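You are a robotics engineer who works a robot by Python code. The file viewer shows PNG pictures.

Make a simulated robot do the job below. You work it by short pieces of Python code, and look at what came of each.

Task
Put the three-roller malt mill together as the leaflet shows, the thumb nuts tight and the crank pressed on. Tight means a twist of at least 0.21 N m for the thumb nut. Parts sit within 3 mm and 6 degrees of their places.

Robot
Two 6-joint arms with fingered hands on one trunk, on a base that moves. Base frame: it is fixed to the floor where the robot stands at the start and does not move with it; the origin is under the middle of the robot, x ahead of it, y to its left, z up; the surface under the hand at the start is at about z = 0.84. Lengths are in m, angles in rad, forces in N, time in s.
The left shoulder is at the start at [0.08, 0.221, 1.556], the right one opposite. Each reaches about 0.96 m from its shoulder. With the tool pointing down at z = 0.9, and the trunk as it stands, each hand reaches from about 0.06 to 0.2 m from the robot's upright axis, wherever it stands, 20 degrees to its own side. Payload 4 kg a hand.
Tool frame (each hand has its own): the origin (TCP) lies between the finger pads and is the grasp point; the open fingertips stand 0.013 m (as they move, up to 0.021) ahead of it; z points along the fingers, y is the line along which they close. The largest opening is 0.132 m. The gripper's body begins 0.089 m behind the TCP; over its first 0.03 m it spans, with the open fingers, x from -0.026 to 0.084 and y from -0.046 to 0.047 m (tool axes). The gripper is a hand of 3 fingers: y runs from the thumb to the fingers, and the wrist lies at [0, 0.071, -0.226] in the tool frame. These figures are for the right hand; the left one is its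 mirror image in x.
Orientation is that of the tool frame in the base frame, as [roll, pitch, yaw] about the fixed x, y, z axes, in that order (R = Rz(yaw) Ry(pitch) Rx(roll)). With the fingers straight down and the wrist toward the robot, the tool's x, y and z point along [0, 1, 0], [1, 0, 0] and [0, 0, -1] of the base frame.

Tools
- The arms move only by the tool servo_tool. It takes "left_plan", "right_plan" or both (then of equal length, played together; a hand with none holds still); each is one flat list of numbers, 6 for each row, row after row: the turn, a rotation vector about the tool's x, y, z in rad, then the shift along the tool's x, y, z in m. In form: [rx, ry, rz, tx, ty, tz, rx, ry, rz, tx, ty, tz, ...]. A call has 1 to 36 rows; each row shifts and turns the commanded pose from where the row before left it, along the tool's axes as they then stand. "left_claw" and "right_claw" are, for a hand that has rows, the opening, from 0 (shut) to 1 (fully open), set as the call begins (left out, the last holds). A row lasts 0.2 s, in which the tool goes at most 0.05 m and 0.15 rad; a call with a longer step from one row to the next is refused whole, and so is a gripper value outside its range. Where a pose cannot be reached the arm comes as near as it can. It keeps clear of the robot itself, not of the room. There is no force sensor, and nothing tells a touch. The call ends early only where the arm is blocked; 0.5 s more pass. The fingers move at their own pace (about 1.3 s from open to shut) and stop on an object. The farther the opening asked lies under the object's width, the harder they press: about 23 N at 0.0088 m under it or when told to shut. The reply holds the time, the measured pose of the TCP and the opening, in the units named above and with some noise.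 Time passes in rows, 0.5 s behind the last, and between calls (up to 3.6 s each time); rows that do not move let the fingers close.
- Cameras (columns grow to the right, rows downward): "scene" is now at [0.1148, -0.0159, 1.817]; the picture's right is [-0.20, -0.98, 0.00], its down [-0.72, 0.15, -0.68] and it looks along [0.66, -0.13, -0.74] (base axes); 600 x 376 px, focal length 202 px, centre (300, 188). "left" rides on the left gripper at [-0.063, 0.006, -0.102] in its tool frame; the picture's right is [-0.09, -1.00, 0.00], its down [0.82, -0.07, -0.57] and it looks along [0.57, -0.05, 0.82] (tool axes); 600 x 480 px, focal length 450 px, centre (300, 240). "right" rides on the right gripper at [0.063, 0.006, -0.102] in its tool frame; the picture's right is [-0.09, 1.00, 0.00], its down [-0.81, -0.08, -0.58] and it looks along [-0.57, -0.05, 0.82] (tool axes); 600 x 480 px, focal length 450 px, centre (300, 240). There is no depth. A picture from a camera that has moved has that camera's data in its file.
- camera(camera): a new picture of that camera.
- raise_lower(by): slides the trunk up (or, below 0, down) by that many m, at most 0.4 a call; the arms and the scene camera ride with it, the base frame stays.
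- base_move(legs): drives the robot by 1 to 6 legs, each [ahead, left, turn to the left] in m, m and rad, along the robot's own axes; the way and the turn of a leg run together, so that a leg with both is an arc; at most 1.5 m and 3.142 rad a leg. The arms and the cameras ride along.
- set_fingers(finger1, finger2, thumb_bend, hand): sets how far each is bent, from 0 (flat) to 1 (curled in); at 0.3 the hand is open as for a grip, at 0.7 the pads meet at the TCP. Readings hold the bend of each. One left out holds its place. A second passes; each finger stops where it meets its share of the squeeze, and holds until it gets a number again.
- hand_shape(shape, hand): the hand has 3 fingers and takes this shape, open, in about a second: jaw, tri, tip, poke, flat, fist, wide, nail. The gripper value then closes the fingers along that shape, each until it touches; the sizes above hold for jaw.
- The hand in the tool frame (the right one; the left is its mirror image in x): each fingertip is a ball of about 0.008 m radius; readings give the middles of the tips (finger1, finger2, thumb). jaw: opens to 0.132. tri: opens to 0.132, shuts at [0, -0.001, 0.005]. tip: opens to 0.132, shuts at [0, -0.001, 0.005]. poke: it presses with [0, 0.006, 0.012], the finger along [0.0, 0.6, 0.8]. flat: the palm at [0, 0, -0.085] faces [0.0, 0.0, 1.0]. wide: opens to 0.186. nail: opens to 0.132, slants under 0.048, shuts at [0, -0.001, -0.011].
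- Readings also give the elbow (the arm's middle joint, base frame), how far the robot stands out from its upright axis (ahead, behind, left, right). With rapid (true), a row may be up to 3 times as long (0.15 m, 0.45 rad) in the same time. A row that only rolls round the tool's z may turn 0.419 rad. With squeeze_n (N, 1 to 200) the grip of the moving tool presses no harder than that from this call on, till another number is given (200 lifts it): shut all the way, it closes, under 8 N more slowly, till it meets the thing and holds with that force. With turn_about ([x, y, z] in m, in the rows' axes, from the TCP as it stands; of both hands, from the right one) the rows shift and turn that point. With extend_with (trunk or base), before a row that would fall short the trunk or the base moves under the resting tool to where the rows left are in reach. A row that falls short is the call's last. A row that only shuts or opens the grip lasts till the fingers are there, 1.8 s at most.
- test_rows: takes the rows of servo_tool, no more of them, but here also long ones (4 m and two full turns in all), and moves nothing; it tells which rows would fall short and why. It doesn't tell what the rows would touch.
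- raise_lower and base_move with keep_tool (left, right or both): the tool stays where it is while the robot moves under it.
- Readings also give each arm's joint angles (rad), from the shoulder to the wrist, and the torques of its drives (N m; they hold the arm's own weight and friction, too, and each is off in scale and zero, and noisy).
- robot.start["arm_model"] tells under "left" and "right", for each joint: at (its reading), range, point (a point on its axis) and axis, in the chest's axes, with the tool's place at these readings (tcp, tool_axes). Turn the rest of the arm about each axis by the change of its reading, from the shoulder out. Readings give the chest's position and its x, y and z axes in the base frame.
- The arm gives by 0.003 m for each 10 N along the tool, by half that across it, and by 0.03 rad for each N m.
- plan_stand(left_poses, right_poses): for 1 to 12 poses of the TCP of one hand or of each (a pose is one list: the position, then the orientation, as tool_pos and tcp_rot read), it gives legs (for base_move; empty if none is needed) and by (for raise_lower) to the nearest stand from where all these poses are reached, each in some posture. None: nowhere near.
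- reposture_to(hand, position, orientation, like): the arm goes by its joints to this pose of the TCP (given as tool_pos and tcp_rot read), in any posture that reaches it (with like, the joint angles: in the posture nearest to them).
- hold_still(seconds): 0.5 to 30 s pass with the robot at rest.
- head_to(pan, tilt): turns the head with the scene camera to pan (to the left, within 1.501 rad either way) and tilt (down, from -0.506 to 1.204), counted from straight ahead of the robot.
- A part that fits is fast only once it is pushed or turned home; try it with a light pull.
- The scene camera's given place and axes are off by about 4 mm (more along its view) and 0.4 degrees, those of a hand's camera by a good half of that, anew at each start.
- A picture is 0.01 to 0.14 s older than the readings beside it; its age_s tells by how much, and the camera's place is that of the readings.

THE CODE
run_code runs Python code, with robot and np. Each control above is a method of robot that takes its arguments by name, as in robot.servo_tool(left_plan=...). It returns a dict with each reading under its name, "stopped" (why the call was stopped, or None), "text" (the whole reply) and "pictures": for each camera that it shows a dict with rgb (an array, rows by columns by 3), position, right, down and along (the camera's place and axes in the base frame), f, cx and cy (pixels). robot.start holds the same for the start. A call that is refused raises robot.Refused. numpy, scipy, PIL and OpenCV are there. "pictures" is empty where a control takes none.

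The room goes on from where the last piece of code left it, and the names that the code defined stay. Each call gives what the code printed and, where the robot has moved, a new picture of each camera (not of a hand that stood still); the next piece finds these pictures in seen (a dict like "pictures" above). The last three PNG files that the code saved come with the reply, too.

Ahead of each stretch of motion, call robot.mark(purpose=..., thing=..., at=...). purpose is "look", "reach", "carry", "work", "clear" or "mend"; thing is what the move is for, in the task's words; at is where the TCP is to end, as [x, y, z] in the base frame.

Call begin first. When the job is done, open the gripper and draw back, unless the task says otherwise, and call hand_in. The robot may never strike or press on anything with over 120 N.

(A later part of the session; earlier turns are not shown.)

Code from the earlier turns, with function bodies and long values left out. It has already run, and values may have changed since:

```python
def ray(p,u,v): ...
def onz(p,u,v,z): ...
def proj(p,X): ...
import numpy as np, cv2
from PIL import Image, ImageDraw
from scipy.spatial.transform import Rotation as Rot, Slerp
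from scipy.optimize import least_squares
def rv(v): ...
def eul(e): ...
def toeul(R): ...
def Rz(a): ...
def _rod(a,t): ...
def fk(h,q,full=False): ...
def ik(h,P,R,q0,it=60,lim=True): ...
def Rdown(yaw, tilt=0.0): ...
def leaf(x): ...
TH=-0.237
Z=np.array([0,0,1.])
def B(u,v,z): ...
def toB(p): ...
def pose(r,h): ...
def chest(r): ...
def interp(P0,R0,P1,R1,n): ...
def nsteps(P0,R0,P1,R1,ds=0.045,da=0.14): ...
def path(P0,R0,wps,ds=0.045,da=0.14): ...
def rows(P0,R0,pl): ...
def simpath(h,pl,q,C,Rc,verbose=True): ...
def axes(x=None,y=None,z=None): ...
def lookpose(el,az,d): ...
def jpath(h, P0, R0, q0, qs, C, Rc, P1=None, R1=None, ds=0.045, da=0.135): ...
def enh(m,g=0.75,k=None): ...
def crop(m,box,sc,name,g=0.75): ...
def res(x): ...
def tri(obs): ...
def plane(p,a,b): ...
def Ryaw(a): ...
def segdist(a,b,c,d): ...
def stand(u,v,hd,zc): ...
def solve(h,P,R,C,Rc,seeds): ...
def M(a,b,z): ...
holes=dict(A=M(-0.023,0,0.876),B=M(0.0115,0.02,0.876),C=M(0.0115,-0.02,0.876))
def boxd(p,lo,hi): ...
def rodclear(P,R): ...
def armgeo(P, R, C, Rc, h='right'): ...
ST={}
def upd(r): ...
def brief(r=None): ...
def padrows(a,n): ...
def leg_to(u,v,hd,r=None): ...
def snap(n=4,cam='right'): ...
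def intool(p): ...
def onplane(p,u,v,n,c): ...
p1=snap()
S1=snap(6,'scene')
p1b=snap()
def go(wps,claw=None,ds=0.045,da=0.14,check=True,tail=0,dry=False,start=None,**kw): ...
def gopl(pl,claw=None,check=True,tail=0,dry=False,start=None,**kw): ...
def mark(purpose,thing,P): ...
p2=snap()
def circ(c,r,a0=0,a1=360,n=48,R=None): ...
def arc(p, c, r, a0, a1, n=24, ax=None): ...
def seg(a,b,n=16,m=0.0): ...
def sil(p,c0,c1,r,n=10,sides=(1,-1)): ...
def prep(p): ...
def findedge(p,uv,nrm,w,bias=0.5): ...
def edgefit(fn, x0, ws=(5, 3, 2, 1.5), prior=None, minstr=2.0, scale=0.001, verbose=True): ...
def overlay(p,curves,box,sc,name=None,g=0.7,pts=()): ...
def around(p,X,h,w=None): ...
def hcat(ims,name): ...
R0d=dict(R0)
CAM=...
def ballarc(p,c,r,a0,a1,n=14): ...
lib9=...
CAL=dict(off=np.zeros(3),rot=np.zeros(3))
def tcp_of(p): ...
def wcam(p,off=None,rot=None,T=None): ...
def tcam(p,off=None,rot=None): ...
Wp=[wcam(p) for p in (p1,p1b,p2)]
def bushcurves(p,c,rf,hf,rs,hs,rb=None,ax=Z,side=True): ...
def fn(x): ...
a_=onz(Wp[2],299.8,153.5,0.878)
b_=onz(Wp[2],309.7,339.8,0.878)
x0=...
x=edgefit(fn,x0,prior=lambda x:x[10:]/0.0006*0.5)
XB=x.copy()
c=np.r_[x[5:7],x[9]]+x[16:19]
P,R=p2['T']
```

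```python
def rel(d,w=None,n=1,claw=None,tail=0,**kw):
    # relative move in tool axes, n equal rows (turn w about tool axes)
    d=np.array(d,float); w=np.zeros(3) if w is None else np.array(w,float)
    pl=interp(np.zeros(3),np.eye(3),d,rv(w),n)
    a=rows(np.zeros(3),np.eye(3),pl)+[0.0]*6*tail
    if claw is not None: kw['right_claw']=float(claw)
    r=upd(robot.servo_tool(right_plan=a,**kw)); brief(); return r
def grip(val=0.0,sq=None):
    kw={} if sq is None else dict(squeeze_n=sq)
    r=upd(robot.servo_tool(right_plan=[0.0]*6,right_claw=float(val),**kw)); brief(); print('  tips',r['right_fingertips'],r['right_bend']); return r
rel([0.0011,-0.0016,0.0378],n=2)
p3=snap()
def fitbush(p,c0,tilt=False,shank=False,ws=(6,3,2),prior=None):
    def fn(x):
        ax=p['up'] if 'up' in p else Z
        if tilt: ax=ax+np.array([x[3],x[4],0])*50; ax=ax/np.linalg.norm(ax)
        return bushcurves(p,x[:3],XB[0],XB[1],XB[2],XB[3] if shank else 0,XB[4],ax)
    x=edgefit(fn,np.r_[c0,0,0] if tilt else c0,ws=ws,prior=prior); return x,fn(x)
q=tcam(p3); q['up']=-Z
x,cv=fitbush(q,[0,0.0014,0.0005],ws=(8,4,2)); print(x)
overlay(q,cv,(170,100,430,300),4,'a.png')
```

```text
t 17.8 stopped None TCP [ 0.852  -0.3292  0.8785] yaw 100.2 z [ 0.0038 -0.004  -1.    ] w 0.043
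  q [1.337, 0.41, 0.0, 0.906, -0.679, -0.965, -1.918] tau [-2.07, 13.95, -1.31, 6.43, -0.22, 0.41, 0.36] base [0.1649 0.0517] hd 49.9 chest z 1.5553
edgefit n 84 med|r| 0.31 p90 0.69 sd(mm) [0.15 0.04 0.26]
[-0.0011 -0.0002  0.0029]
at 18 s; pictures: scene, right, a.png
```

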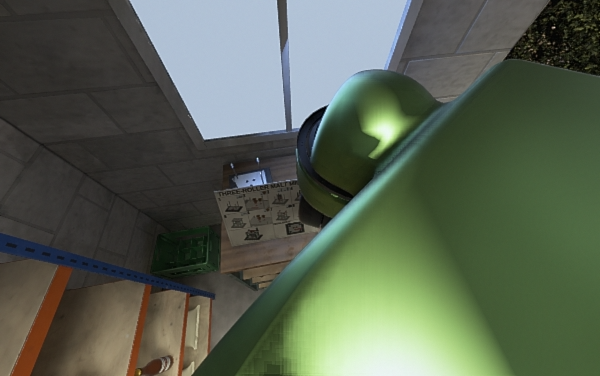

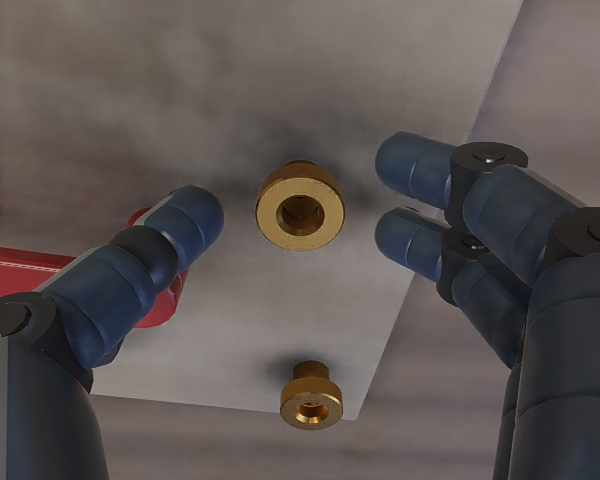

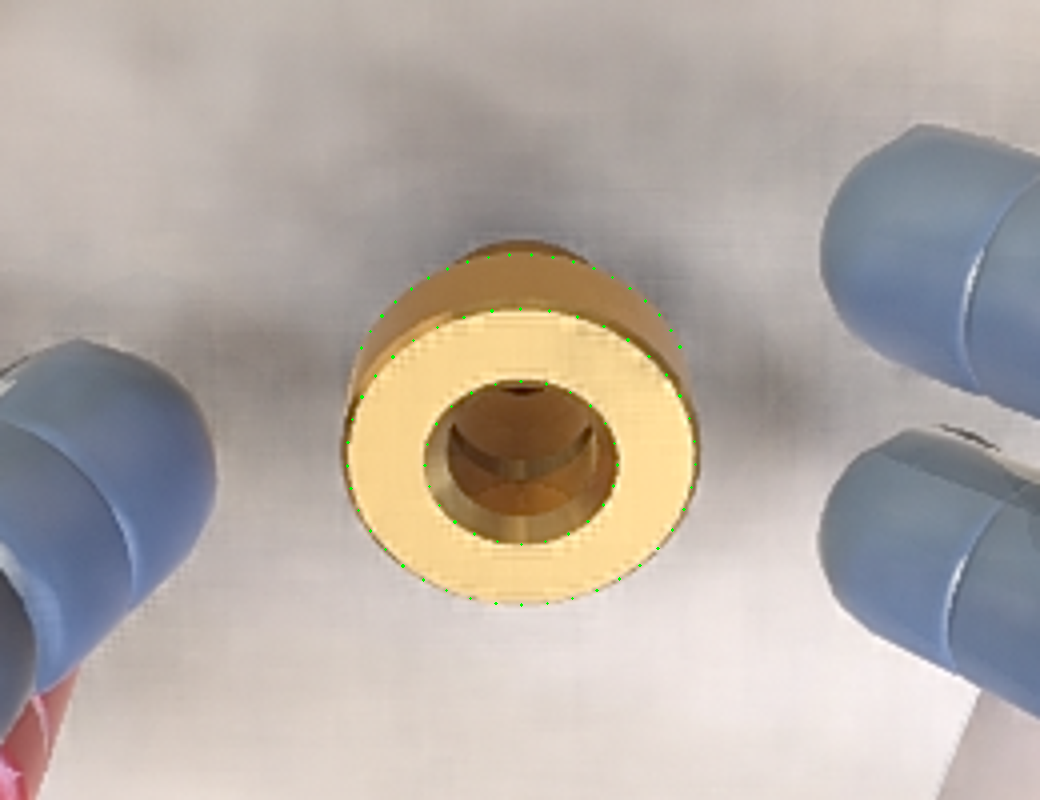

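```python
p3b=snap(); q=tcam(p3b); q['up']=-Z
x,cv=fitbush(q,[0,0.0,0.002],ws=(6,3,2)); print(x)
print(toB(tcp_of(p3)[0]),toB(tcp_of(p3b)[0]),p3['position'],p3b['position'])
print(robot.camera(camera='right')['text'])
```

```text
edgefit n 84 med|r| 0.31 p90 0.70 sd(mm) [0.14 0.04 0.25]
[-0.001  -0.0002  0.0027]
[ 0.8518 -0.3297  0.878 ] [ 0.8518 -0.3297  0.878 ] [ 0.6876 -0.5105  0.9797] [ 0.6876 -0.5105  0.9797]
taken
at 18 s; pictures: none, as the robot has not moved
```

```python
rel([-0.001,-0.0014,0.0024])
p4a=snap(2); q=tcam(p4a); q['up']=-Z
x,cv=fitbush(q,[0,0.001,0.001],ws=(6,3,2)); print(x)
grip(0.0,12)
p4=snap(); q=tcam(p4); q['up']=-Z
x,cv=fitbush(q,x,ws=(6,3,2)); print(x)
overlay(q,cv,(170,100,430,300),4,'a.png')
```

```text
t 18.4 stopped None TCP [ 0.8527 -0.3298  0.8777] yaw 99.8 z [ 0.0077 -0.0033 -1.    ] w 0.0432
  q [1.339, 0.417, 0.0, 0.892, -0.682, -0.958, -1.908] tau [-1.88, 12.86, -1.08, 6.45, -0.16, 0.91, 0.46] base [0.1649 0.0518] hd 49.9 chest z 1.5554
edgefit n 84 med|r| 0.30 p90 0.60 sd(mm) [0.14 0.04 0.25]
[-0.0007  0.0007  0.0021]
t 20.4 stopped None TCP [ 0.8545 -0.3315  0.8749] yaw 100.0 z [ 0.0038  0.0013 -1.    ] w 0.0176
  q [1.34, 0.424, 0.0, 0.876, -0.679, -0.953, -1.908] tau [-1.31, 13.13, -1.05, 6.65, -0.34, -0.05, 0.22] base [0.165  0.0517] hd 49.9 chest z 1.5559
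  tips [[0.0118, 0.0174, 0.006], [-0.0115, 0.0157, 0.0047], [0.0008, -0.016, 0.0029]] [0.64, 0.65, 0.65]
edgefit n 81 med|r| 0.44 p90 0.81 sd(mm) [0.14 0.04 0.24]
[ 0.0014  0.0021 -0.0017]
at 20 s; pictures: scene, right, a.png
```

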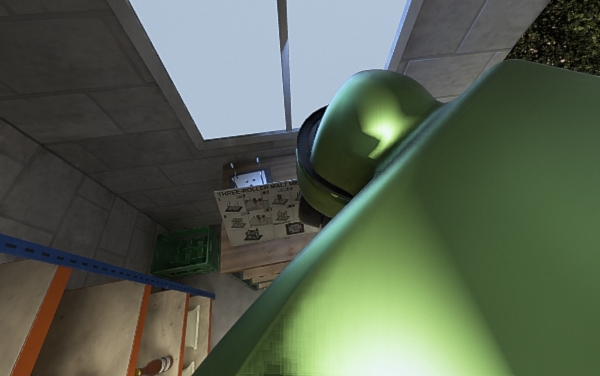

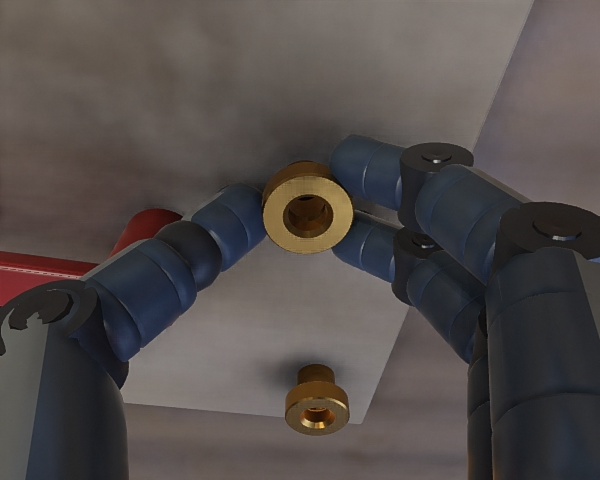

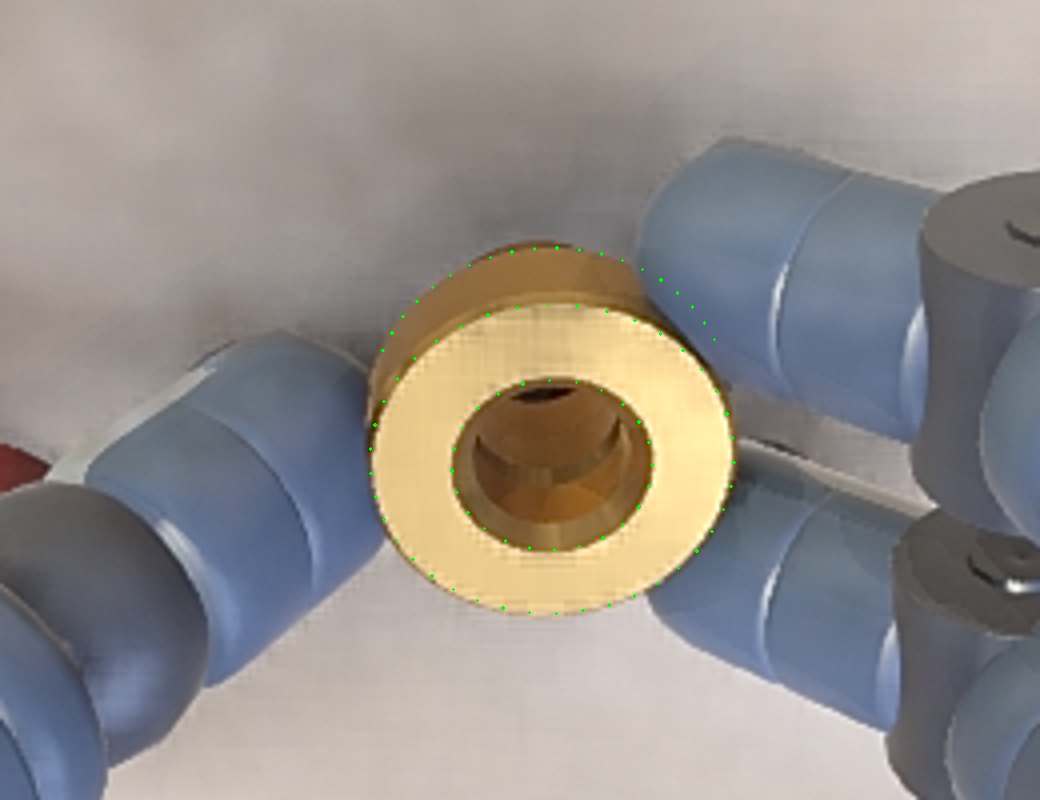

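```python
def heldcurves(p,c,ax,sh=False):
    o=[(p,arc(p,c,XB[0]-0.0004,-180,180,48,ax)),(p,arc(p,c,XB[4],0,360,32,ax)),(p,arc(p,c-ax*XB[1],XB[0],-15,70,18,ax))]
    return o
def fitheld(p,c0,ws=(5,3,2),up=-Z):
    def fn(x):
        ax=up+np.array([x[3],x[4],0])*50; ax=ax/np.linalg.norm(ax); return heldcurves(p,x[:3],ax)
    x=edgefit(fn,np.r_[c0[:3],0,0],ws=ws); print('centre',x[:3],'tilt deg',np.degrees(x[3:]*50)); return x,fn(x)
ims=[]
for p in (p3b,p4a,p4):
    q=tcam(p); x0,_=fitbush(dict(q,up=-Z),[0,0.001,0.001],ws=(8,4,2)); x,cv=fitheld(q,x0)
    ims.append(overlay(q,cv,(245,145,365,265),5))
hcat(ims[1:],'a.png')
```

```text
edgefit n 84 med|r| 0.31 p90 0.70 sd(mm) [0.15 0.04 0.26]
edgefit n 98 med|r| 0.37 p90 0.66 sd(mm) [0.16 0.04 0.29 0.15 0.22]
centre [-0.0008 -0.0002  0.0024] tilt deg [-0.1541 -1.2786]
edgefit n 84 med|r| 0.29 p90 0.63 sd(mm) [0.14 0.04 0.25]
edgefit n 98 med|r| 0.33 p90 0.58 sd(mm) [0.17 0.04 0.29 0.15 0.22]
centre [-0.0007  0.0007  0.0021] tilt deg [-0.3421 -0.8386]
edgefit n 81 med|r| 0.42 p90 0.82 sd(mm) [0.14 0.04 0.24]
edgefit n 98 med|r| 0.26 p90 0.49 sd(mm) [0.13 0.03 0.22 0.13 0.17]
centre [ 0.0012  0.0021 -0.0014] tilt deg [0.8148 2.8448]
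at 20 s; pictures: a.png
```

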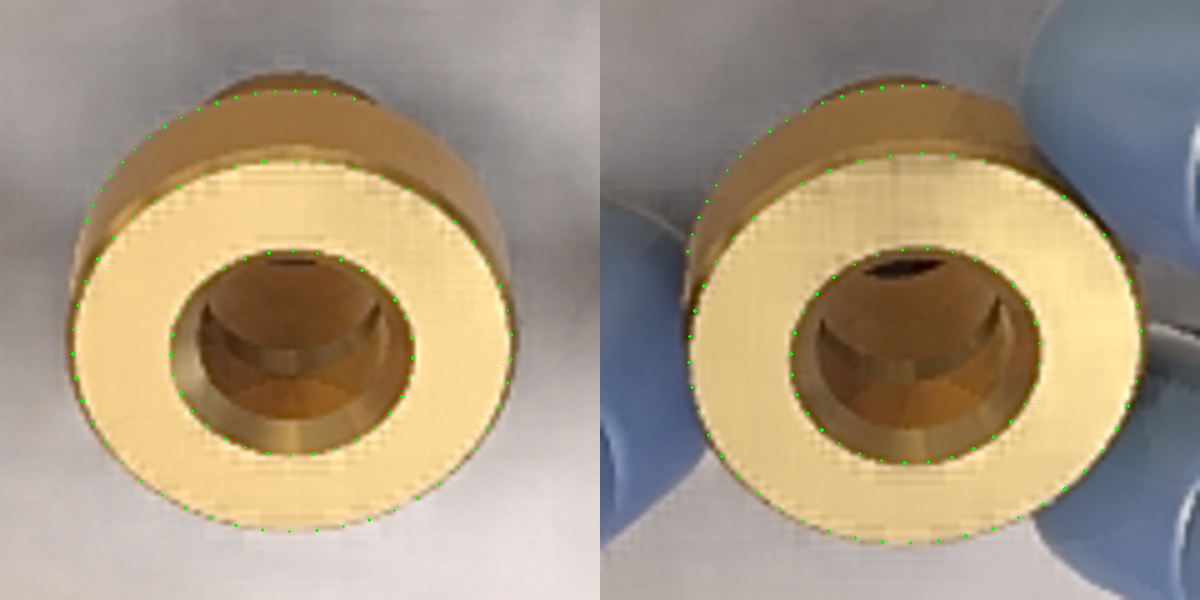

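```python
for z in (0.86,0.87):
    print(z,[toB(onz(S1,u,v,z)) for u,v in [(251.2,185.6),(246.9,181.6),(254.0,180.1),(237.6,178.4),(263.9,170.0),(234.3,175.8)]])
print([toB(onz(S1,u,v,0.99)) for u,v in [(231.4,163.6),(257.5,158.2),(232.5,178.4),(260.3,172.3)]])
def bestv(P,R,hd=50,u=0.165,zc=1.556,flex=0.42,lo=-0.1,hi=0.36):
    for v0 in np.arange(lo,hi,0.005):
        C_,Rc_=stand(u,v0,hd,zc); g=armgeo(P,R,C_,Rc_)
        if g and g[0]>flex: return round(v0,3),np.round(g,3)
for name,yaws in dict(A=[90,110,125],B=[110,125,140],C=[80,90,100]).items():
  for a in yaws:
    P=holes[name]+np.array([0,0,0.006])
    print(name,a,[bestv(P,Ryaw(a),zc=zc) for zc in (1.556,1.52)])
```

```text
0.86 [array([0.9151, 0.2158, 0.86  ]), array([0.9468, 0.2383, 0.86  ]), array([0.9499, 0.1982, 0.86  ]), array([0.9788, 0.2896, 0.86  ]), array([1.012 , 0.1365, 0.86  ]), array([1.0009, 0.308 , 0.86  ])]
0.87 [array([0.9082, 0.2142, 0.87  ]), array([0.9395, 0.2364, 0.87  ]), array([0.9426, 0.1967, 0.87  ]), array([0.9712, 0.2872, 0.87  ]), array([1.004 , 0.1357, 0.87  ]), array([0.993 , 0.3054, 0.87  ])]
[array([0.9803, 0.2879, 0.99  ]), array([0.9925, 0.1524, 0.99  ]), array([0.8839, 0.2828, 0.99  ]), array([0.8967, 0.1451, 0.99  ])]
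A 90 [(np.float64(0.235), array([0.429, 0.084, 1.373, 0.704])), (np.float64(0.15), array([0.43 , 0.077, 1.504, 0.704]))]
A 110 [(np.float64(0.16), array([0.435, 0.075, 1.251, 0.704])), (np.float64(0.095), array([0.43 , 0.07 , 1.36 , 0.704]))]
A 125 [(np.float64(0.115), array([0.433, 0.069, 1.134, 0.704])), (np.float64(0.06), array([0.44 , 0.064, 1.237, 0.703]))]
B 110 [(np.float64(0.29), array([0.422, 0.088, 1.12 , 0.705])), (np.float64(0.19), array([0.428, 0.08 , 1.275, 0.704]))]
B 125 [(np.float64(0.22), array([0.434, 0.081, 1.031, 0.704])), (np.float64(0.145), array([0.441, 0.074, 1.16 , 0.703]))]
B 140 [(np.float64(0.165), array([0.42 , 0.077, 0.912, 0.705])), (np.float64(0.105), array([0.444, 0.07 , 1.028, 0.703]))]
C 80 [None, None]
C 90 [None, (np.float64(0.25), array([0.421, 0.089, 1.38 , 0.705]))]
C 100 [None, (np.float64(0.2), array([0.432, 0.084, 1.331, 0.704]))]
at 20 s; pictures: none, as the robot has not moved
```

```python
CMD=list(tcp_of(p4))
def mv(wps,**kw):
    global CMD
    r=go(wps,start=tuple(CMD),**kw)
    if r is not None:
        if r['stopped'] is None: CMD=[np.array(wps[-1][0],float),wps[-1][1]]
        else: CMD=list(pose(r,'right')); print('STOPPED',r['stopped'])
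    return r
def ride(r0,r1):
    # carry the commanded pose along with a base or trunk move
    global CMD
    (x0,y0,h0),(x1,y1,h1)=r0['robot x, y, heading'],r1['robot x, y, heading']
    Rr=Rz(h1-h0); CMD=[Rr@(CMD[0]-[x0,y0,0])+[x1,y1,0],Rr@CMD[1]]
def drive(v,u=0.165,hd=50,**kw):
    r0=ST['r']; r=upd(robot.base_move(legs=[leg_to(u,v,hd)],**kw))
    if 'keep_tool' not in kw: ride(r0,r)
    brief(); print('  meas-cmd',toB(pose(r,'right')[0]-CMD[0])); return r
def trunk(by):
    r=upd(robot.raise_lower(by=float(by))); CMD[0]=CMD[0]+Z*by; brief(); print('  meas-cmd',toB(pose(r,'right')[0]-CMD[0])); return r
mark('carry','first bush',B(0.943,0.237,0.885))
P,R=CMD
mv([(P+Z*0.02,R,0.01),(B(0.87,-0.30,0.96),Ryaw(103)),(B(0.92,-0.18,1.04),Ryaw(110)),(B(0.935,0.107,1.065),Ryaw(118))])
m1=snap()
q=tcam(m1); xh,cv=fitheld(q,x)
```

```text
rows 15 leaflet clearance 0.129 min flex 0.94
t 24.0 stopped None TCP [0.9375 0.1109 1.0656] yaw 118.1 z [-0.0006 -0.001  -1.    ] w 0.0178
  q [0.494, 0.501, 0.0, 1.325, -0.7, -1.693, -1.822] tau [-1.4, 13.79, -1.15, 7.48, -0.45, -0.08, 0.16] base [0.165  0.0517] hd 49.9 chest z 1.5557
edgefit n 98 med|r| 0.21 p90 0.53 sd(mm) [0.14 0.03 0.23 0.14 0.15]
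centre [ 0.0013  0.0013 -0.0017] tilt deg [0.2951 2.3956]
at 24 s; pictures: scene, right
```

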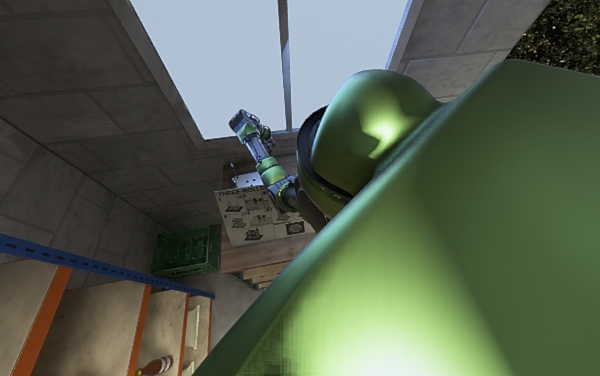

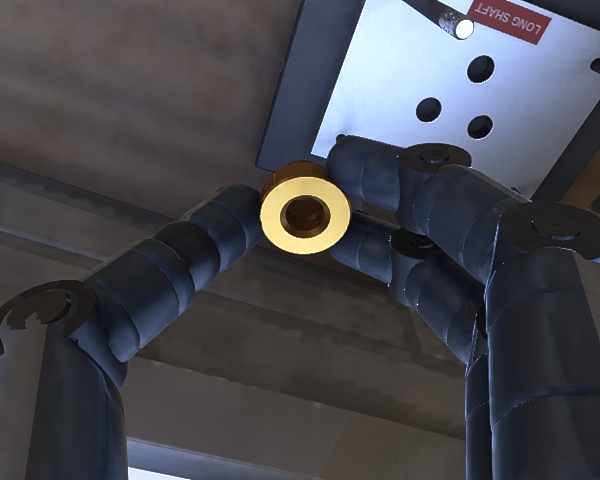

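```python
drive(0.18); m2=snap()
trunk(-0.035); m3=snap()
Image.fromarray(enh(m2['rgb'],0.7)).resize((1200,960),Image.BICUBIC).save('a.png')
crop(m1['rgb'],(250,0,600,210),4,'b.png')
```

```text
t 26.1 stopped None TCP [0.9381 0.2372 1.0667] yaw 118.1 z [-0.0021  0.0018 -1.    ] w 0.0178
  q [0.496, 0.497, 0.0, 1.328, -0.696, -1.691, -1.824] tau [-2.5, 15.11, -1.49, 6.92, -0.34, 0.02, 0.24] base [0.1692 0.1745] hd 50.2 chest z 1.5544
  meas-cmd [-0.0007  0.0028  0.0017]
t 27.2 stopped None TCP [0.9377 0.2384 1.0335] yaw 118.2 z [-0.0035  0.0022 -1.    ] w 0.0178
  q [0.496, 0.497, 0.0, 1.323, -0.696, -1.688, -1.82] tau [-1.21, 14.88, -0.93, 7.16, -0.39, 0.05, 0.23] base [0.1693 0.1745] hd 50.2 chest z 1.5221
  meas-cmd [-0.0011  0.004   0.0035]
at 27 s; pictures: scene, right, left, a.png, b.png
```

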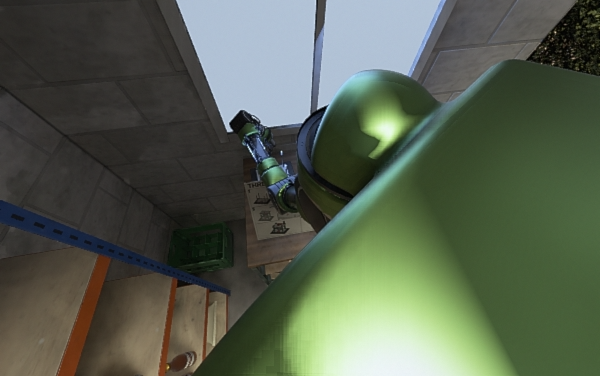

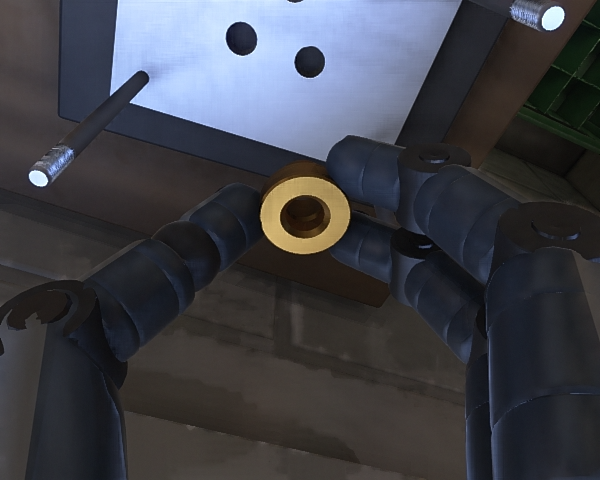

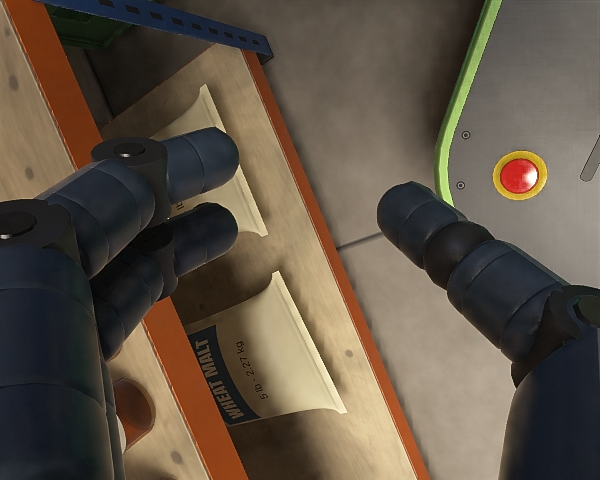

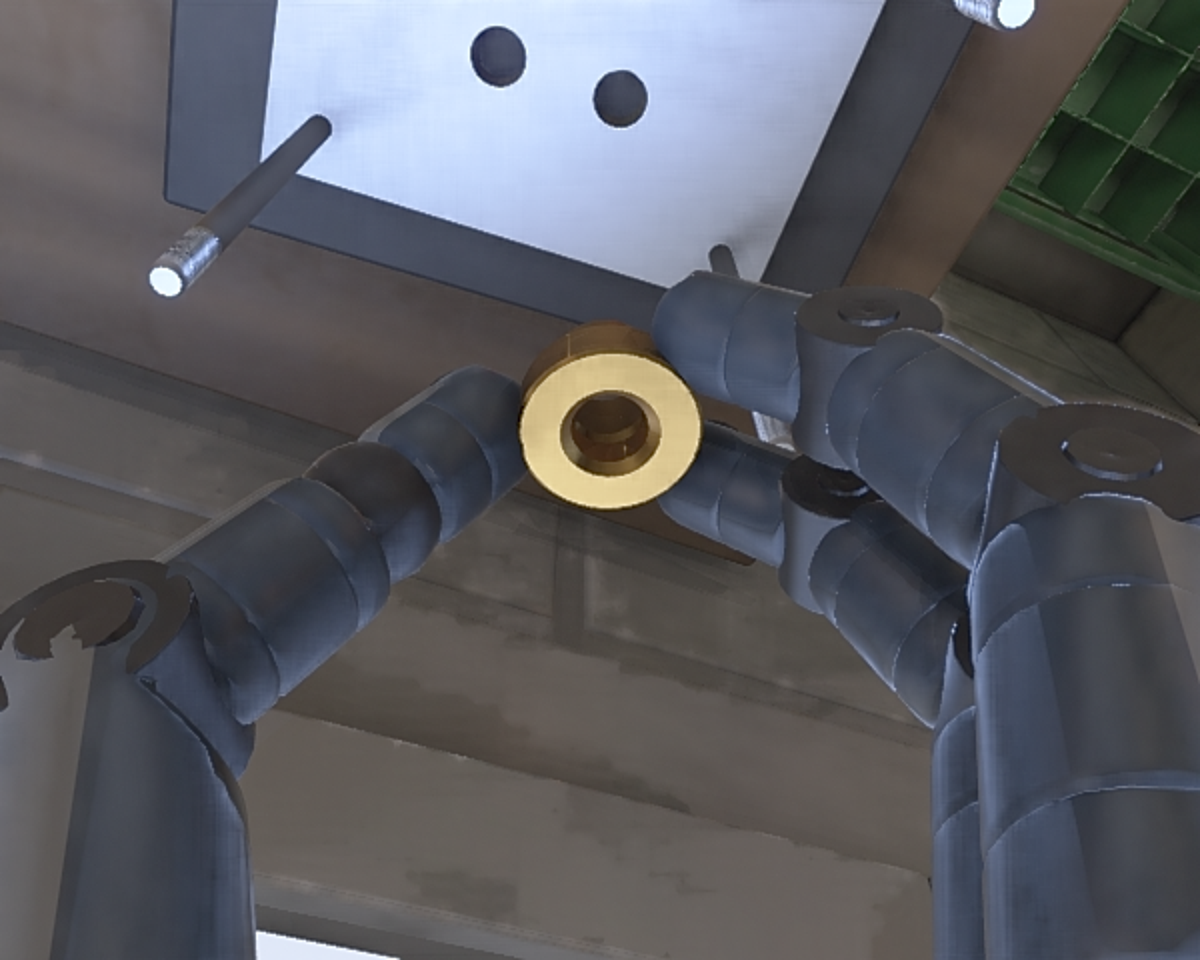

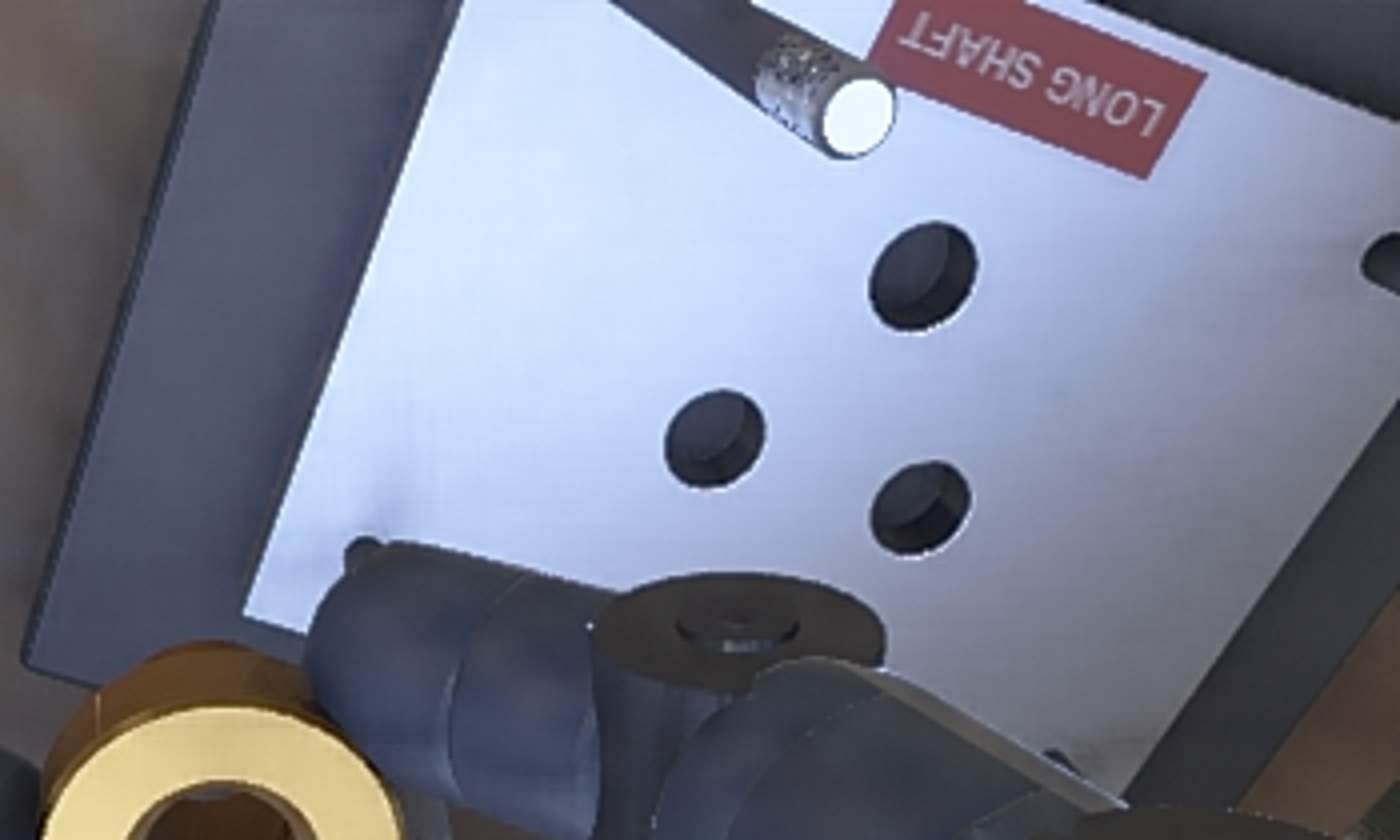

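```python
def polymask(polys,dil=4):
    m=np.zeros((480,600),np.uint8)
    for pl in polys: cv2.fillPoly(m,[np.array(pl,np.int32)],1)
    return cv2.dilate(m,np.ones((2*dil+1,2*dil+1),np.uint8))==0
FING=[(0,275),(85,275),(150,235),(180,215),(228,180),(262,180),(275,162),(325,158),(345,132),(470,138),(478,168),(530,198),(600,205),(600,480),(460,480),(460,365),(395,305),(330,262),(265,250),(225,275),(135,365),(130,480),(0,480)]
MK=polymask([FING])
for p in (m1,m2,m3): p['mask']=MK
w1,w2,w3=[wcam(p) for p in (m1,m2,m3)]
for n,o in dict(B=[(w1,480.2,127.2),(w2,310.3,49.3),(w3,309.5,62)],C=[(w1,428.7,109.8),(w2,249.2,28.2),(w3,241.5,38.5)],corner=[(w1,310.7,153.5),(w2,130,84)],
    tipFR=[(w2,82.7,140.7),(w3,38.3,178.3)],tipNL=[(w2,508,4.5),(w3,553.5,18.5)]).items():
    X,e=tri(o); print(n,toB(X),e)
print(toB(onz(w1,480.8,69.2,0.868)),toB(onz(w1,464.5,29,0.995)),toB(onz(w2,82.7,140.7,0.995)),toB(onz(w3,553.5,18.5,0.995)))
```

```text
B [0.9329 0.2429 0.8745] [array([ 0.3, -0.5]), array([-0.7,  0.3]), array([0.6, 0.3])]
C [0.9362 0.204  0.8744] [array([ 0.3, -0.5]), array([-0.7,  0.2]), array([0.6, 0.5])]
corner [0.9969 0.1441 0.8734] [array([-0.3,  0.7]), array([ 0.2, -0.8])]
tipFR [0.9714 0.1615 1.0074] [array([-0.5, -0.5]), array([0.6, 0.6])]
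tipNL [0.8696 0.2858 1.0002] [array([ 0.2, -0.4]), array([-0.2,  0.4])]
[0.9018 0.2233 0.868 ] [0.8817 0.1518 0.995 ] [0.9788 0.1579 0.995 ] [0.8692 0.2886 0.995 ]
at 27 s; pictures: none, as the robot has not moved
```

```python
lib10=r'''
# mill parameters: cu,cv,ang(x1/100),z, pa,pb, aA,aB,bB,rh, ra,rb,rr, H,rt
def mframe(m):
    a=TH+m[2]*10; return B(m[0],m[1],m[3]),Rz(a)
def mp(m,a,b,z=0.0):
    O,R=mframe(m); return O+R@np.array([a,b,z])
def mholes(m,z=0.0): return dict(A=mp(m,m[6],0,z),B=mp(m,m[7],m[8],z),C=mp(m,m[7],-m[8],z))
def mrods(m,z=0.0): return dict(NR=mp(m,-m[10],-m[11],z),NL=mp(m,-m[10],m[11],z),FR=mp(m,m[10],-m[11],z),FL=mp(m,m[10],m[11],z))
def millcurves(p,m,holes='ABC',rods=True,edges=True,tips=True):
    o=[]
    for k in holes: o.append((p,circ(mholes(m)[k],m[9],n=28)))
    if edges:
        c=[mp(m,a*m[4],b*m[5]) for a,b in((1,1),(1,-1),(-1,-1),(-1,1))]
        for i in range(4): o.append((p,seg(c[i],c[(i+1)%4],30,0.02)))
    for k,c in mrods(m).items():
        if rods: o.append((p,sil(p,c+Z*0.003,c+Z*0.1,m[12],14))); o.append((p,arc(p,c,m[12],-70,70,6)))
        if tips: o.append((p,circ(c+Z*m[13],m[14],n=16)))
    return o
def pert(p,d):
    P,R=p['T']; return wcam(p,T=(P+d[:3],rv(d[3:6]*3)@R))
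'''
exec(lib10)
pics=[m1,m2,m3]
def fn(x):
    o=[]
    for k,p in enumerate(pics): o+=millcurves(pert(p,x[15+6*k:21+6*k]),x[:15])
    return o
# point-based start
def fpt(x):
    m=x[:15]; W=[pert(p,x[15+6*k:21+6*k]) for k,p in enumerate(pics)]; H=mholes(m); Rd=mrods(m,m[13]); Rf=mrods(m)
    obs=[(0,H['A'],480.8,69.2),(0,H['B'],480.2,127.2),(1,H['B'],310.3,49.3),(2,H['B'],309.5,62),(0,H['C'],428.7,109.8),(1,H['C'],249.2,28.2),(2,H['C'],241.5,38.5),
     (0,mp(m,m[4],-m[5]),310.7,153.5),(1,mp(m,m[4],-m[5]),130,84),(1,Rd['FR'],82.7,140.7),(2,Rd['FR'],38.3,178.3),(1,Rd['NL'],508,4.5),(2,Rd['NL'],553.5,18.5),(0,Rd['NR'],464.5,29),
     (1,Rf['FR'],159.5,63),(1,Rf['FL'],360.5,128),(0,Rf['NL'],596.5,65.5),(0,Rf['FR'],341.5,139.5)]
    return np.r_[np.concatenate([proj(W[k],X)-[u,v] for k,X,u,v in obs]),x[15:]/0.0006*0.5,(x[[9,12,14]]-[0.0085,0.004,0.0032])*1e3]
x0=np.r_[0.925,0.222,0.0085,0.874,0.063,0.085,-0.022,0.011,0.0195,0.0085,0.046,0.068,0.004,0.13,0.0032,np.zeros(18)]
sol=least_squares(fpt,x0,x_scale=1e-3); print(sol.x[:15],np.round(sol.fun[:36],1))
x=edgefit(fn,sol.x,ws=(4,3,2,1.5),prior=lambda x:x[15:]/0.0006*0.5)
MILL=x[:15].copy(); print(MILL,np.degrees(MILL[2]*10),x[15:])
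cv=fn(x)
overlay(pert(m3,x[27:33]),cv,(0,0,600,220),2.5,'a.png'); overlay(pert(m1,x[15:21]),cv,(250,0,600,210),4,'b.png')
```

```text
[ 0.9231  0.2223  0.0083  0.8768  0.0656  0.0839 -0.0228  0.0108  0.0193  0.0085  0.0478  0.0678  0.004   0.1227  0.0032] [ 0.4  0.2 -0.2 -0.  -0.   0.1  0.3 -0.2  0.2  0.   0.   0.1 -0.1 -0.  -0.2  1.1  0.2 -1.  -0.1  0.2  0.1 -0.1  0.1  0.  -0.2  0.1  0.1  0.2 -0.1
  0.5 -0.3 -0.3  0.4 -0.6 -0.6 -0.9]
edgefit n 511 med|r| 0.05 p90 0.26 sd(mm) [0.49 0.59 0.12 2.12 0.46 0.59 0.19 0.1  0.14 0.06 0.34 0.47 0.04 0.9  0.03 0.43 0.66 0.51 0.31 0.33 0.44 0.39 0.55 0.51 0.21 0.26 0.4  0.39 0.55
 0.56 0.19 0.27 0.4 ]
[ 0.9231  0.2223  0.0085  0.8753  0.0646  0.0846 -0.0228  0.0109  0.0194  0.0083  0.048   0.0679  0.0038  0.1239  0.003 ] 4.87971494796677 [-0.0003  0.0002  0.0002  0.0002  0.0014 -0.0002  0.0002 -0.0005  0.0003 -0.0001  0.0013  0.0002  0.0001  0.0002 -0.001  -0.0001  0.0009  0.0001]
at 27 s; pictures: a.png, b.png
```

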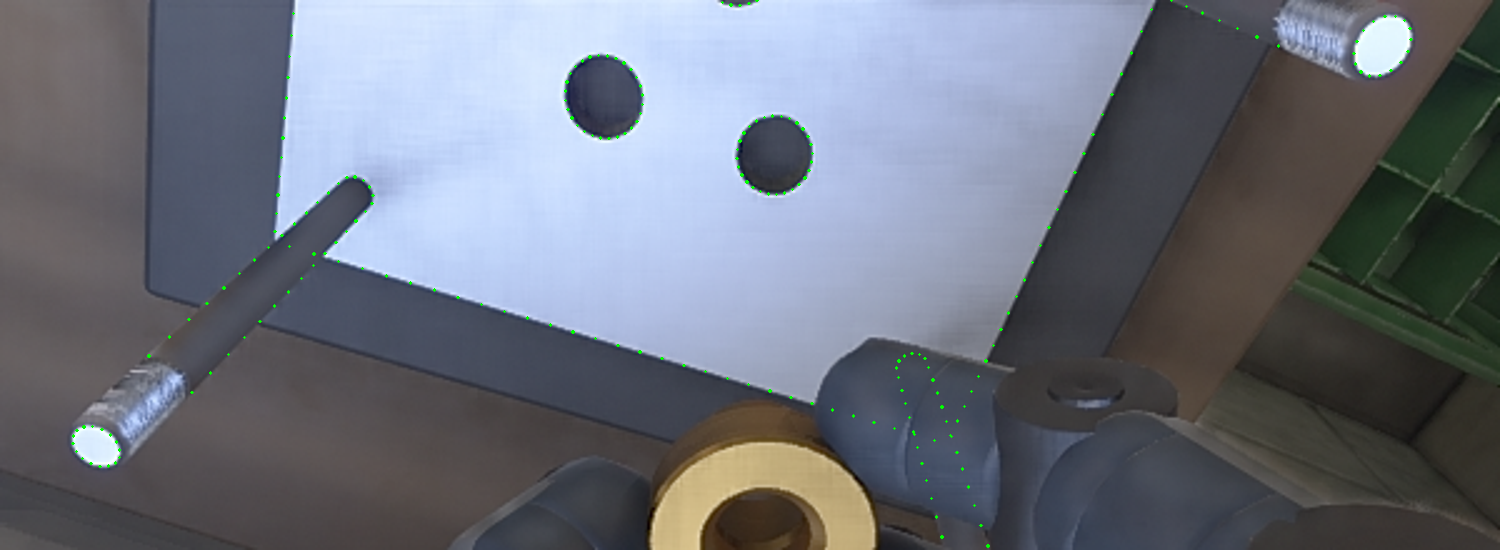

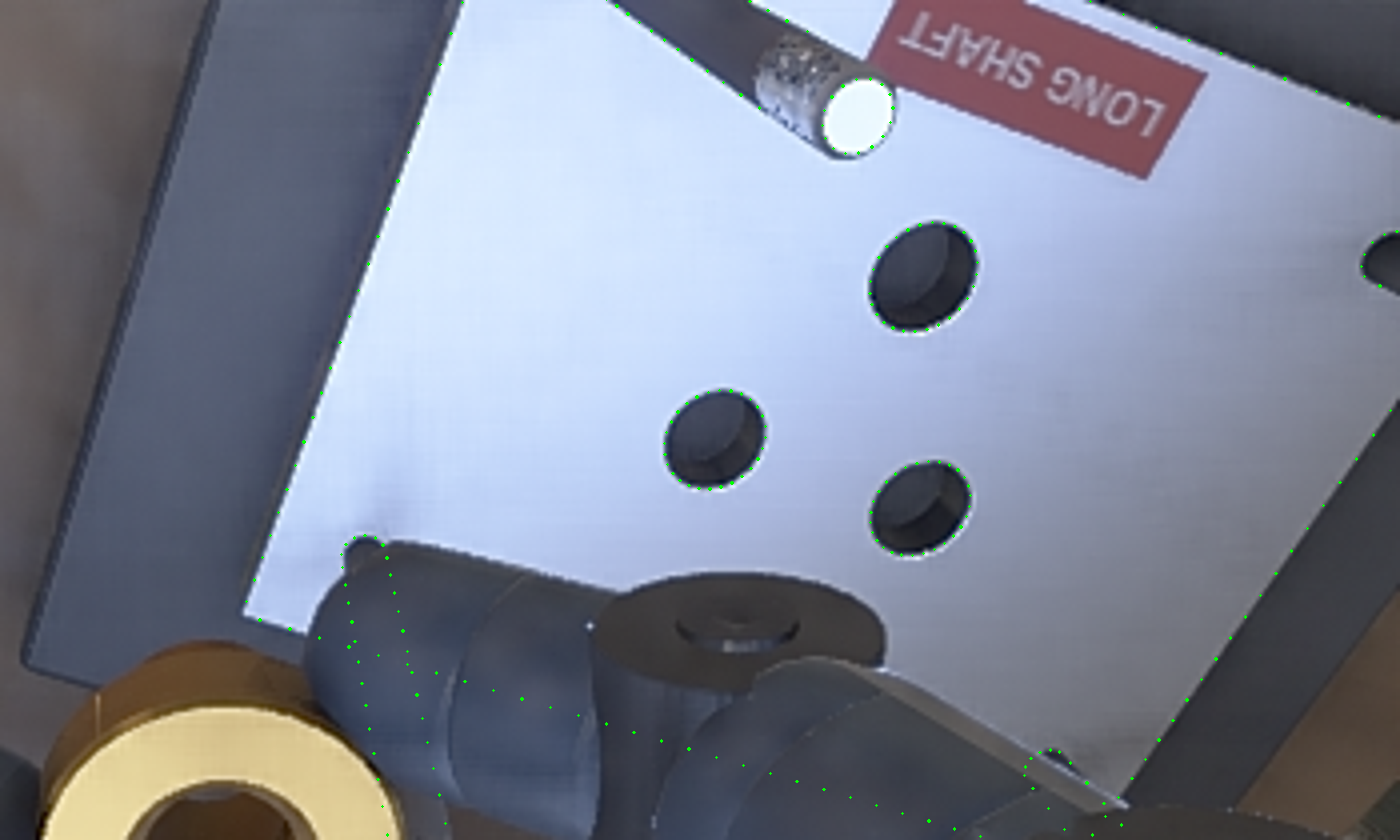

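```python
def rodclear(P,R,yw=0.05):
    d=[]
    for r_ in mrods(MILL,0.12).values():
        p=(R.T@(r_-P))[:2]
        d.append(min(boxd(p,(-.028,-yw),(.028,yw)),boxd(p,(0.0,-.018),(.086,.03)))-0.004)
    return min(d)
for n,P in mholes(MILL,0.02).items():
    print(n,toB(P),' '.join(f'{a}:{rodclear(P,Ryaw(a))*1000:.0f}' for a in range(60,191,10)))
# bush model: top outer r, bore r, lower edge r,h, shank r,h
def bcurves(p,c,b,ax=Z,lo=(-70,70),sh=(-22,22),top=(-180,180)):
    o=[(p,arc(p,c,b[0],top[0],top[1],48,ax)),(p,arc(p,c,b[1],0,360,32,ax))]
    if lo: o.append((p,arc(p,c-ax*b[3],b[2],lo[0],lo[1],22,ax)))
    if sh: o.append((p,arc(p,c-ax*b[5],b[4],sh[0],sh[1],12,ax)))
    return o
pics=[p1,p1b,p2,p3,p4a]
def fn(x):
    o=[]
    for k,p in enumerate(pics):
        P,R=p['T'] if 'T' in p else tcp_of(p); d=x[14+6*k:20+6*k]
        w=wcam(p,rot=x[11:14]*3,T=(P+d[:3],rv(d[3:6]*3)@R))
        o+=bcurves(w,np.r_[x[6:8],x[10]],x[:6],sh=None if k==2 else (-22,22))
        o+=bcurves(w,np.r_[x[8:10],x[10]],x[:6],sh=(-70,70))
    return o
x0=np.r_[0.0122,0.0067,0.0126,0.0074,0.008,0.0191,XB[5:10],0,0,0,np.zeros(30)]
x=edgefit(fn,x0,ws=(5,4,3,2,1.5),prior=lambda x:np.r_[x[14:]/0.0005*0.5,x[11:14]/0.0013*0.5])
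BM=x[:6].copy(); print(BM,toB(np.r_[x[6:8],x[10]]),toB(np.r_[x[8:10],x[10]]),'camrot',x[11:14]*3); print(x[14:].reshape(-1,6))
def fitheld(p,c0,ws=(5,3,2),up=-Z,**kw):
    kw.setdefault('lo',(-15,70))
    def axf(x):
        ax=up+np.array([x[3],x[4],0])*50; return ax/np.linalg.norm(ax)
    fn=lambda x:bcurves(p,x[:3],BM,axf(x),**kw)
    x=edgefit(fn,np.r_[c0,0,0][:5],ws=ws); print('centre',x[:3],'tilt deg',np.degrees(x[3:]*50),'shank end',x[:3]-axf(x)*BM[5]); return x,fn(x),axf(x)
for p,c in ((p3,[-0.001,0,0.0025]),(p4a,[-0.001,0.0007,0.002])): fitheld(tcam(p),c); print('  true up',p['T'][1].T@Z)
for p in (m1,m2,m3):
    q=tcam(p); q.pop('mask'); xh,cv,ax=fitheld(q,xh)
overlay(q,cv,(245,145,365,265),7,'a.png')
```

```text
A [0.9003 0.2204 0.8953] 60:7 70:17 80:13 90:12 100:12 110:13 120:18 130:16 140:8 150:-4 160:-4 170:-4 180:-4 190:-3
B [0.9323 0.2426 0.8953] 60:-4 70:-4 80:-2 90:1 100:9 110:16 120:15 130:19 140:14 150:15 160:14 170:10 180:16 190:8
C [0.9356 0.2039 0.8953] 60:11 70:15 80:16 90:9 100:1 110:2 120:-3 130:-4 140:-4 150:-4 160:-1 170:5 180:13 190:11
edgefit n 1128 med|r| 0.17 p90 0.62 sd(mm) [0.05 0.03 0.07 0.09 0.09 0.15 0.52 0.53 0.85 0.79 0.75 0.66 0.54 1.28 0.34 0.37 0.42 0.48 0.43 0.41 0.35 0.41 0.48 0.54 0.42 0.35 0.3  0.31 0.4
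 0.49 0.43 0.34 0.31 0.32 0.4  0.49 0.4  0.34 0.3  0.32 0.42 0.53 0.39 0.35]
[0.012  0.0067 0.0123 0.0077 0.0078 0.0194] [ 0.852  -0.3296  0.8766] [ 0.9422 -0.3173  0.8766] camrot [-0.0001  0.0032 -0.0016]
[[-0.     -0.     -0.      0.0001 -0.0001 -0.0004]
 [-0.0001  0.0003 -0.0002  0.0002 -0.      0.    ]
 [-0.0001  0.      0.0008  0.0001  0.     -0.0002]
 [ 0.0004  0.0001  0.0001 -0.0001  0.0002  0.0003]
 [-0.     -0.0009 -0.0004 -0.0002  0.0001  0.0004]]
edgefit n 114 med|r| 0.21 p90 0.59 sd(mm) [0.11 0.03 0.2  0.07 0.16]
centre [-0.0001 -0.0001  0.0012] tilt deg [ 0.1798 -0.8085] shank end [-0.0001  0.0001  0.0207]
  true up [-0.0017 -0.0061 -1.    ]
edgefit n 114 med|r| 0.19 p90 0.54 sd(mm) [0.1  0.03 0.19 0.07 0.15]
centre [0.0001 0.0007 0.0008] tilt deg [-0.0776 -0.5254] shank end [0.0002 0.0009 0.0202]
  true up [-0.0056 -0.0049 -1.    ]
edgefit n 114 med|r| 0.16 p90 0.38 sd(mm) [0.09 0.03 0.15 0.06 0.13]
centre [ 0.0021  0.0014 -0.003 ] tilt deg [0.869  2.4482] shank end [0.0018 0.0006 0.0164]
edgefit n 114 med|r| 0.09 p90 0.29 sd(mm) [0.09 0.03 0.15 0.06 0.13]
centre [ 0.002   0.0014 -0.003 ] tilt deg [0.7606 2.6384] shank end [0.0018 0.0005 0.0165]
edgefit n 114 med|r| 0.13 p90 0.34 sd(mm) [0.09 0.03 0.15 0.07 0.14]
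centre [ 0.0021  0.0014 -0.003 ] tilt deg [0.6263 2.4501] shank end [0.0018 0.0006 0.0164]
at 27 s; pictures: a.png
```

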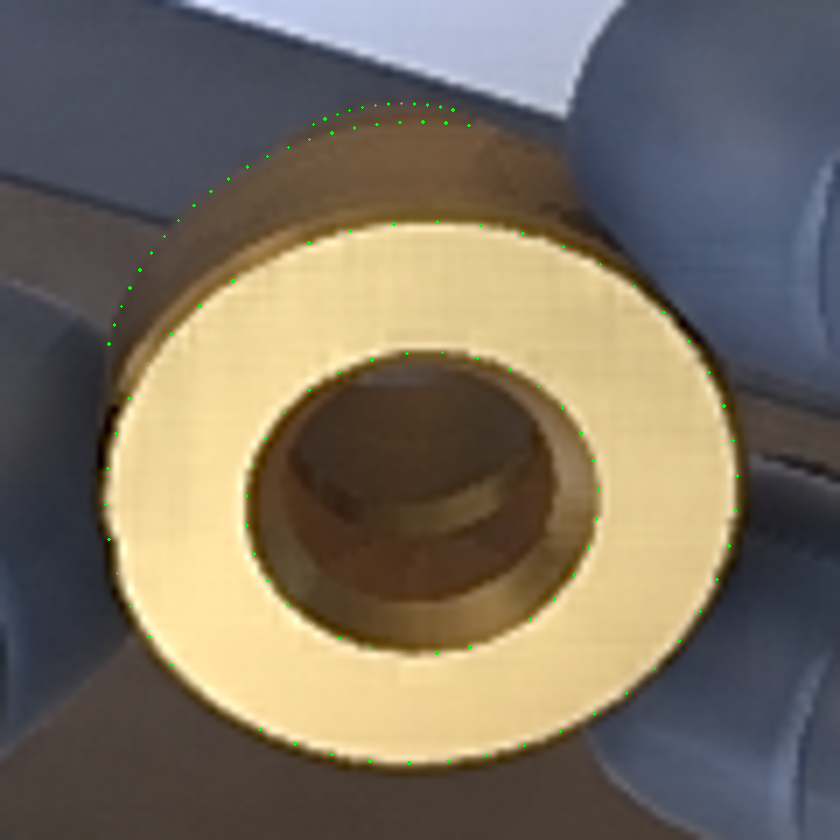

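```python
CAL['rot']=np.array([0,0.0033,0])
pics=[m1,m2,m3]
def fn(x):
    o=[]
    for k,p in enumerate(pics): o+=millcurves(pert(p,x[15+6*k:21+6*k]),x[:15])
    return o
x=edgefit(fn,np.r_[MILL,np.zeros(18)],ws=(4,3,2,1.5),prior=lambda x:np.r_[x[15:]/0.0006*0.5,(x[10:12]-[0.048,0.068])/0.0002],verbose=False)
MILL=x[:15].copy(); print(MILL,x[15:])
def locate(p,curves=None,ws=(6,4,2,1.5),d0=None,sp=0.002,sr=0.001,**kw):
    if 'T' not in p: p['T']=tcp_of(p)
    curves=curves or (lambda w:millcurves(w,MILL,**kw))
    fn=lambda d:curves(pert(p,d))
    d=edgefit(fn,np.zeros(6) if d0 is None else d0,ws=ws,prior=lambda d:np.r_[d[:3]/sp,d[3:]/sr]*0.5)
    P,R=p['T']; p['d']=d; p['Tv']=(P+d[:3],rv(d[3:6]*3)@R); p['cv']=fn(d); print('locate d(mm,bench)',toB(d[:3])*1000,'rot',toB(d[3:]*3))
    return p['Tv']
def upright(ax,yaw):
    # tool orientation near Ryaw(yaw) that makes the tool-frame axis ax point up
    R=Ryaw(yaw); a=R@ax; w=np.cross(a,Z); s_=np.linalg.norm(w)
    return rv(w/s_*np.arcsin(s_))@R if s_>1e-9 else R
def wto(Tv,Pd,Rd):
    # waypoint for the commanded pose that takes the seen pose Tv to (Pd,Rd)
    Pv,Rv=Tv; return CMD[0]+(Pd-Pv),Rd@Rv.T@CMD[1]
q=tcam(m3); q.pop('mask'); xh,cv,ax=fitheld(q,xh); tip=xh[:3]-ax*BM[5]
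Tv=locate(m3)
CMD=list(m3['T'])
Rd=upright(ax,120); Pd=mholes(MILL,0.007)['B']-Rd@tip
P1_,R1_=wto(Tv,Pd,Rd)
mv([(np.r_[P1_[:2],1.0],R1_),(P1_+Z*0.02,R1_),(P1_,R1_,0.01)],tail=3)
m4=snap(); m4['mask']=MK
```

```text
[ 0.9228  0.2222  0.0085  0.8747  0.0647  0.0847 -0.0228  0.0109  0.0195  0.0083  0.048   0.068   0.0038  0.1241  0.003 ] [-0.0003  0.0001  0.0002  0.0003  0.0004 -0.0002  0.0002 -0.0004  0.0002  0.0002  0.0003  0.0002  0.0001  0.0002 -0.001   0.0002 -0.      0.0001]
edgefit n 114 med|r| 0.12 p90 0.29 sd(mm) [0.09 0.03 0.15 0.06 0.13]
centre [ 0.0024  0.0014 -0.0027] tilt deg [0.5085 2.5871] shank end [0.0022 0.0005 0.0167]
edgefit n 174 med|r| 0.05 p90 0.25 sd(mm) [0.05 0.08 0.07 0.18 0.17 0.15]
locate d(mm,bench) [ 0.0379  0.2177 -1.0127] rot [0.0005 0.     0.0003]
rows 8 leaflet clearance 0.072 min flex 0.90
t 28.8 stopped None TCP [0.9364 0.2412 0.8973] yaw 120.0 z [-0.0281  0.0387 -0.9989] w 0.0173
  q [0.508, 0.525, 0.0, 0.892, -0.661, -1.354, -1.606] tau [-2.12, 14.52, -1.7, 7.2, -0.43, -0.21, 0.21] base [0.1692 0.1745] hd 50.2 chest z 1.5222
at 29 s; pictures: scene, right
```

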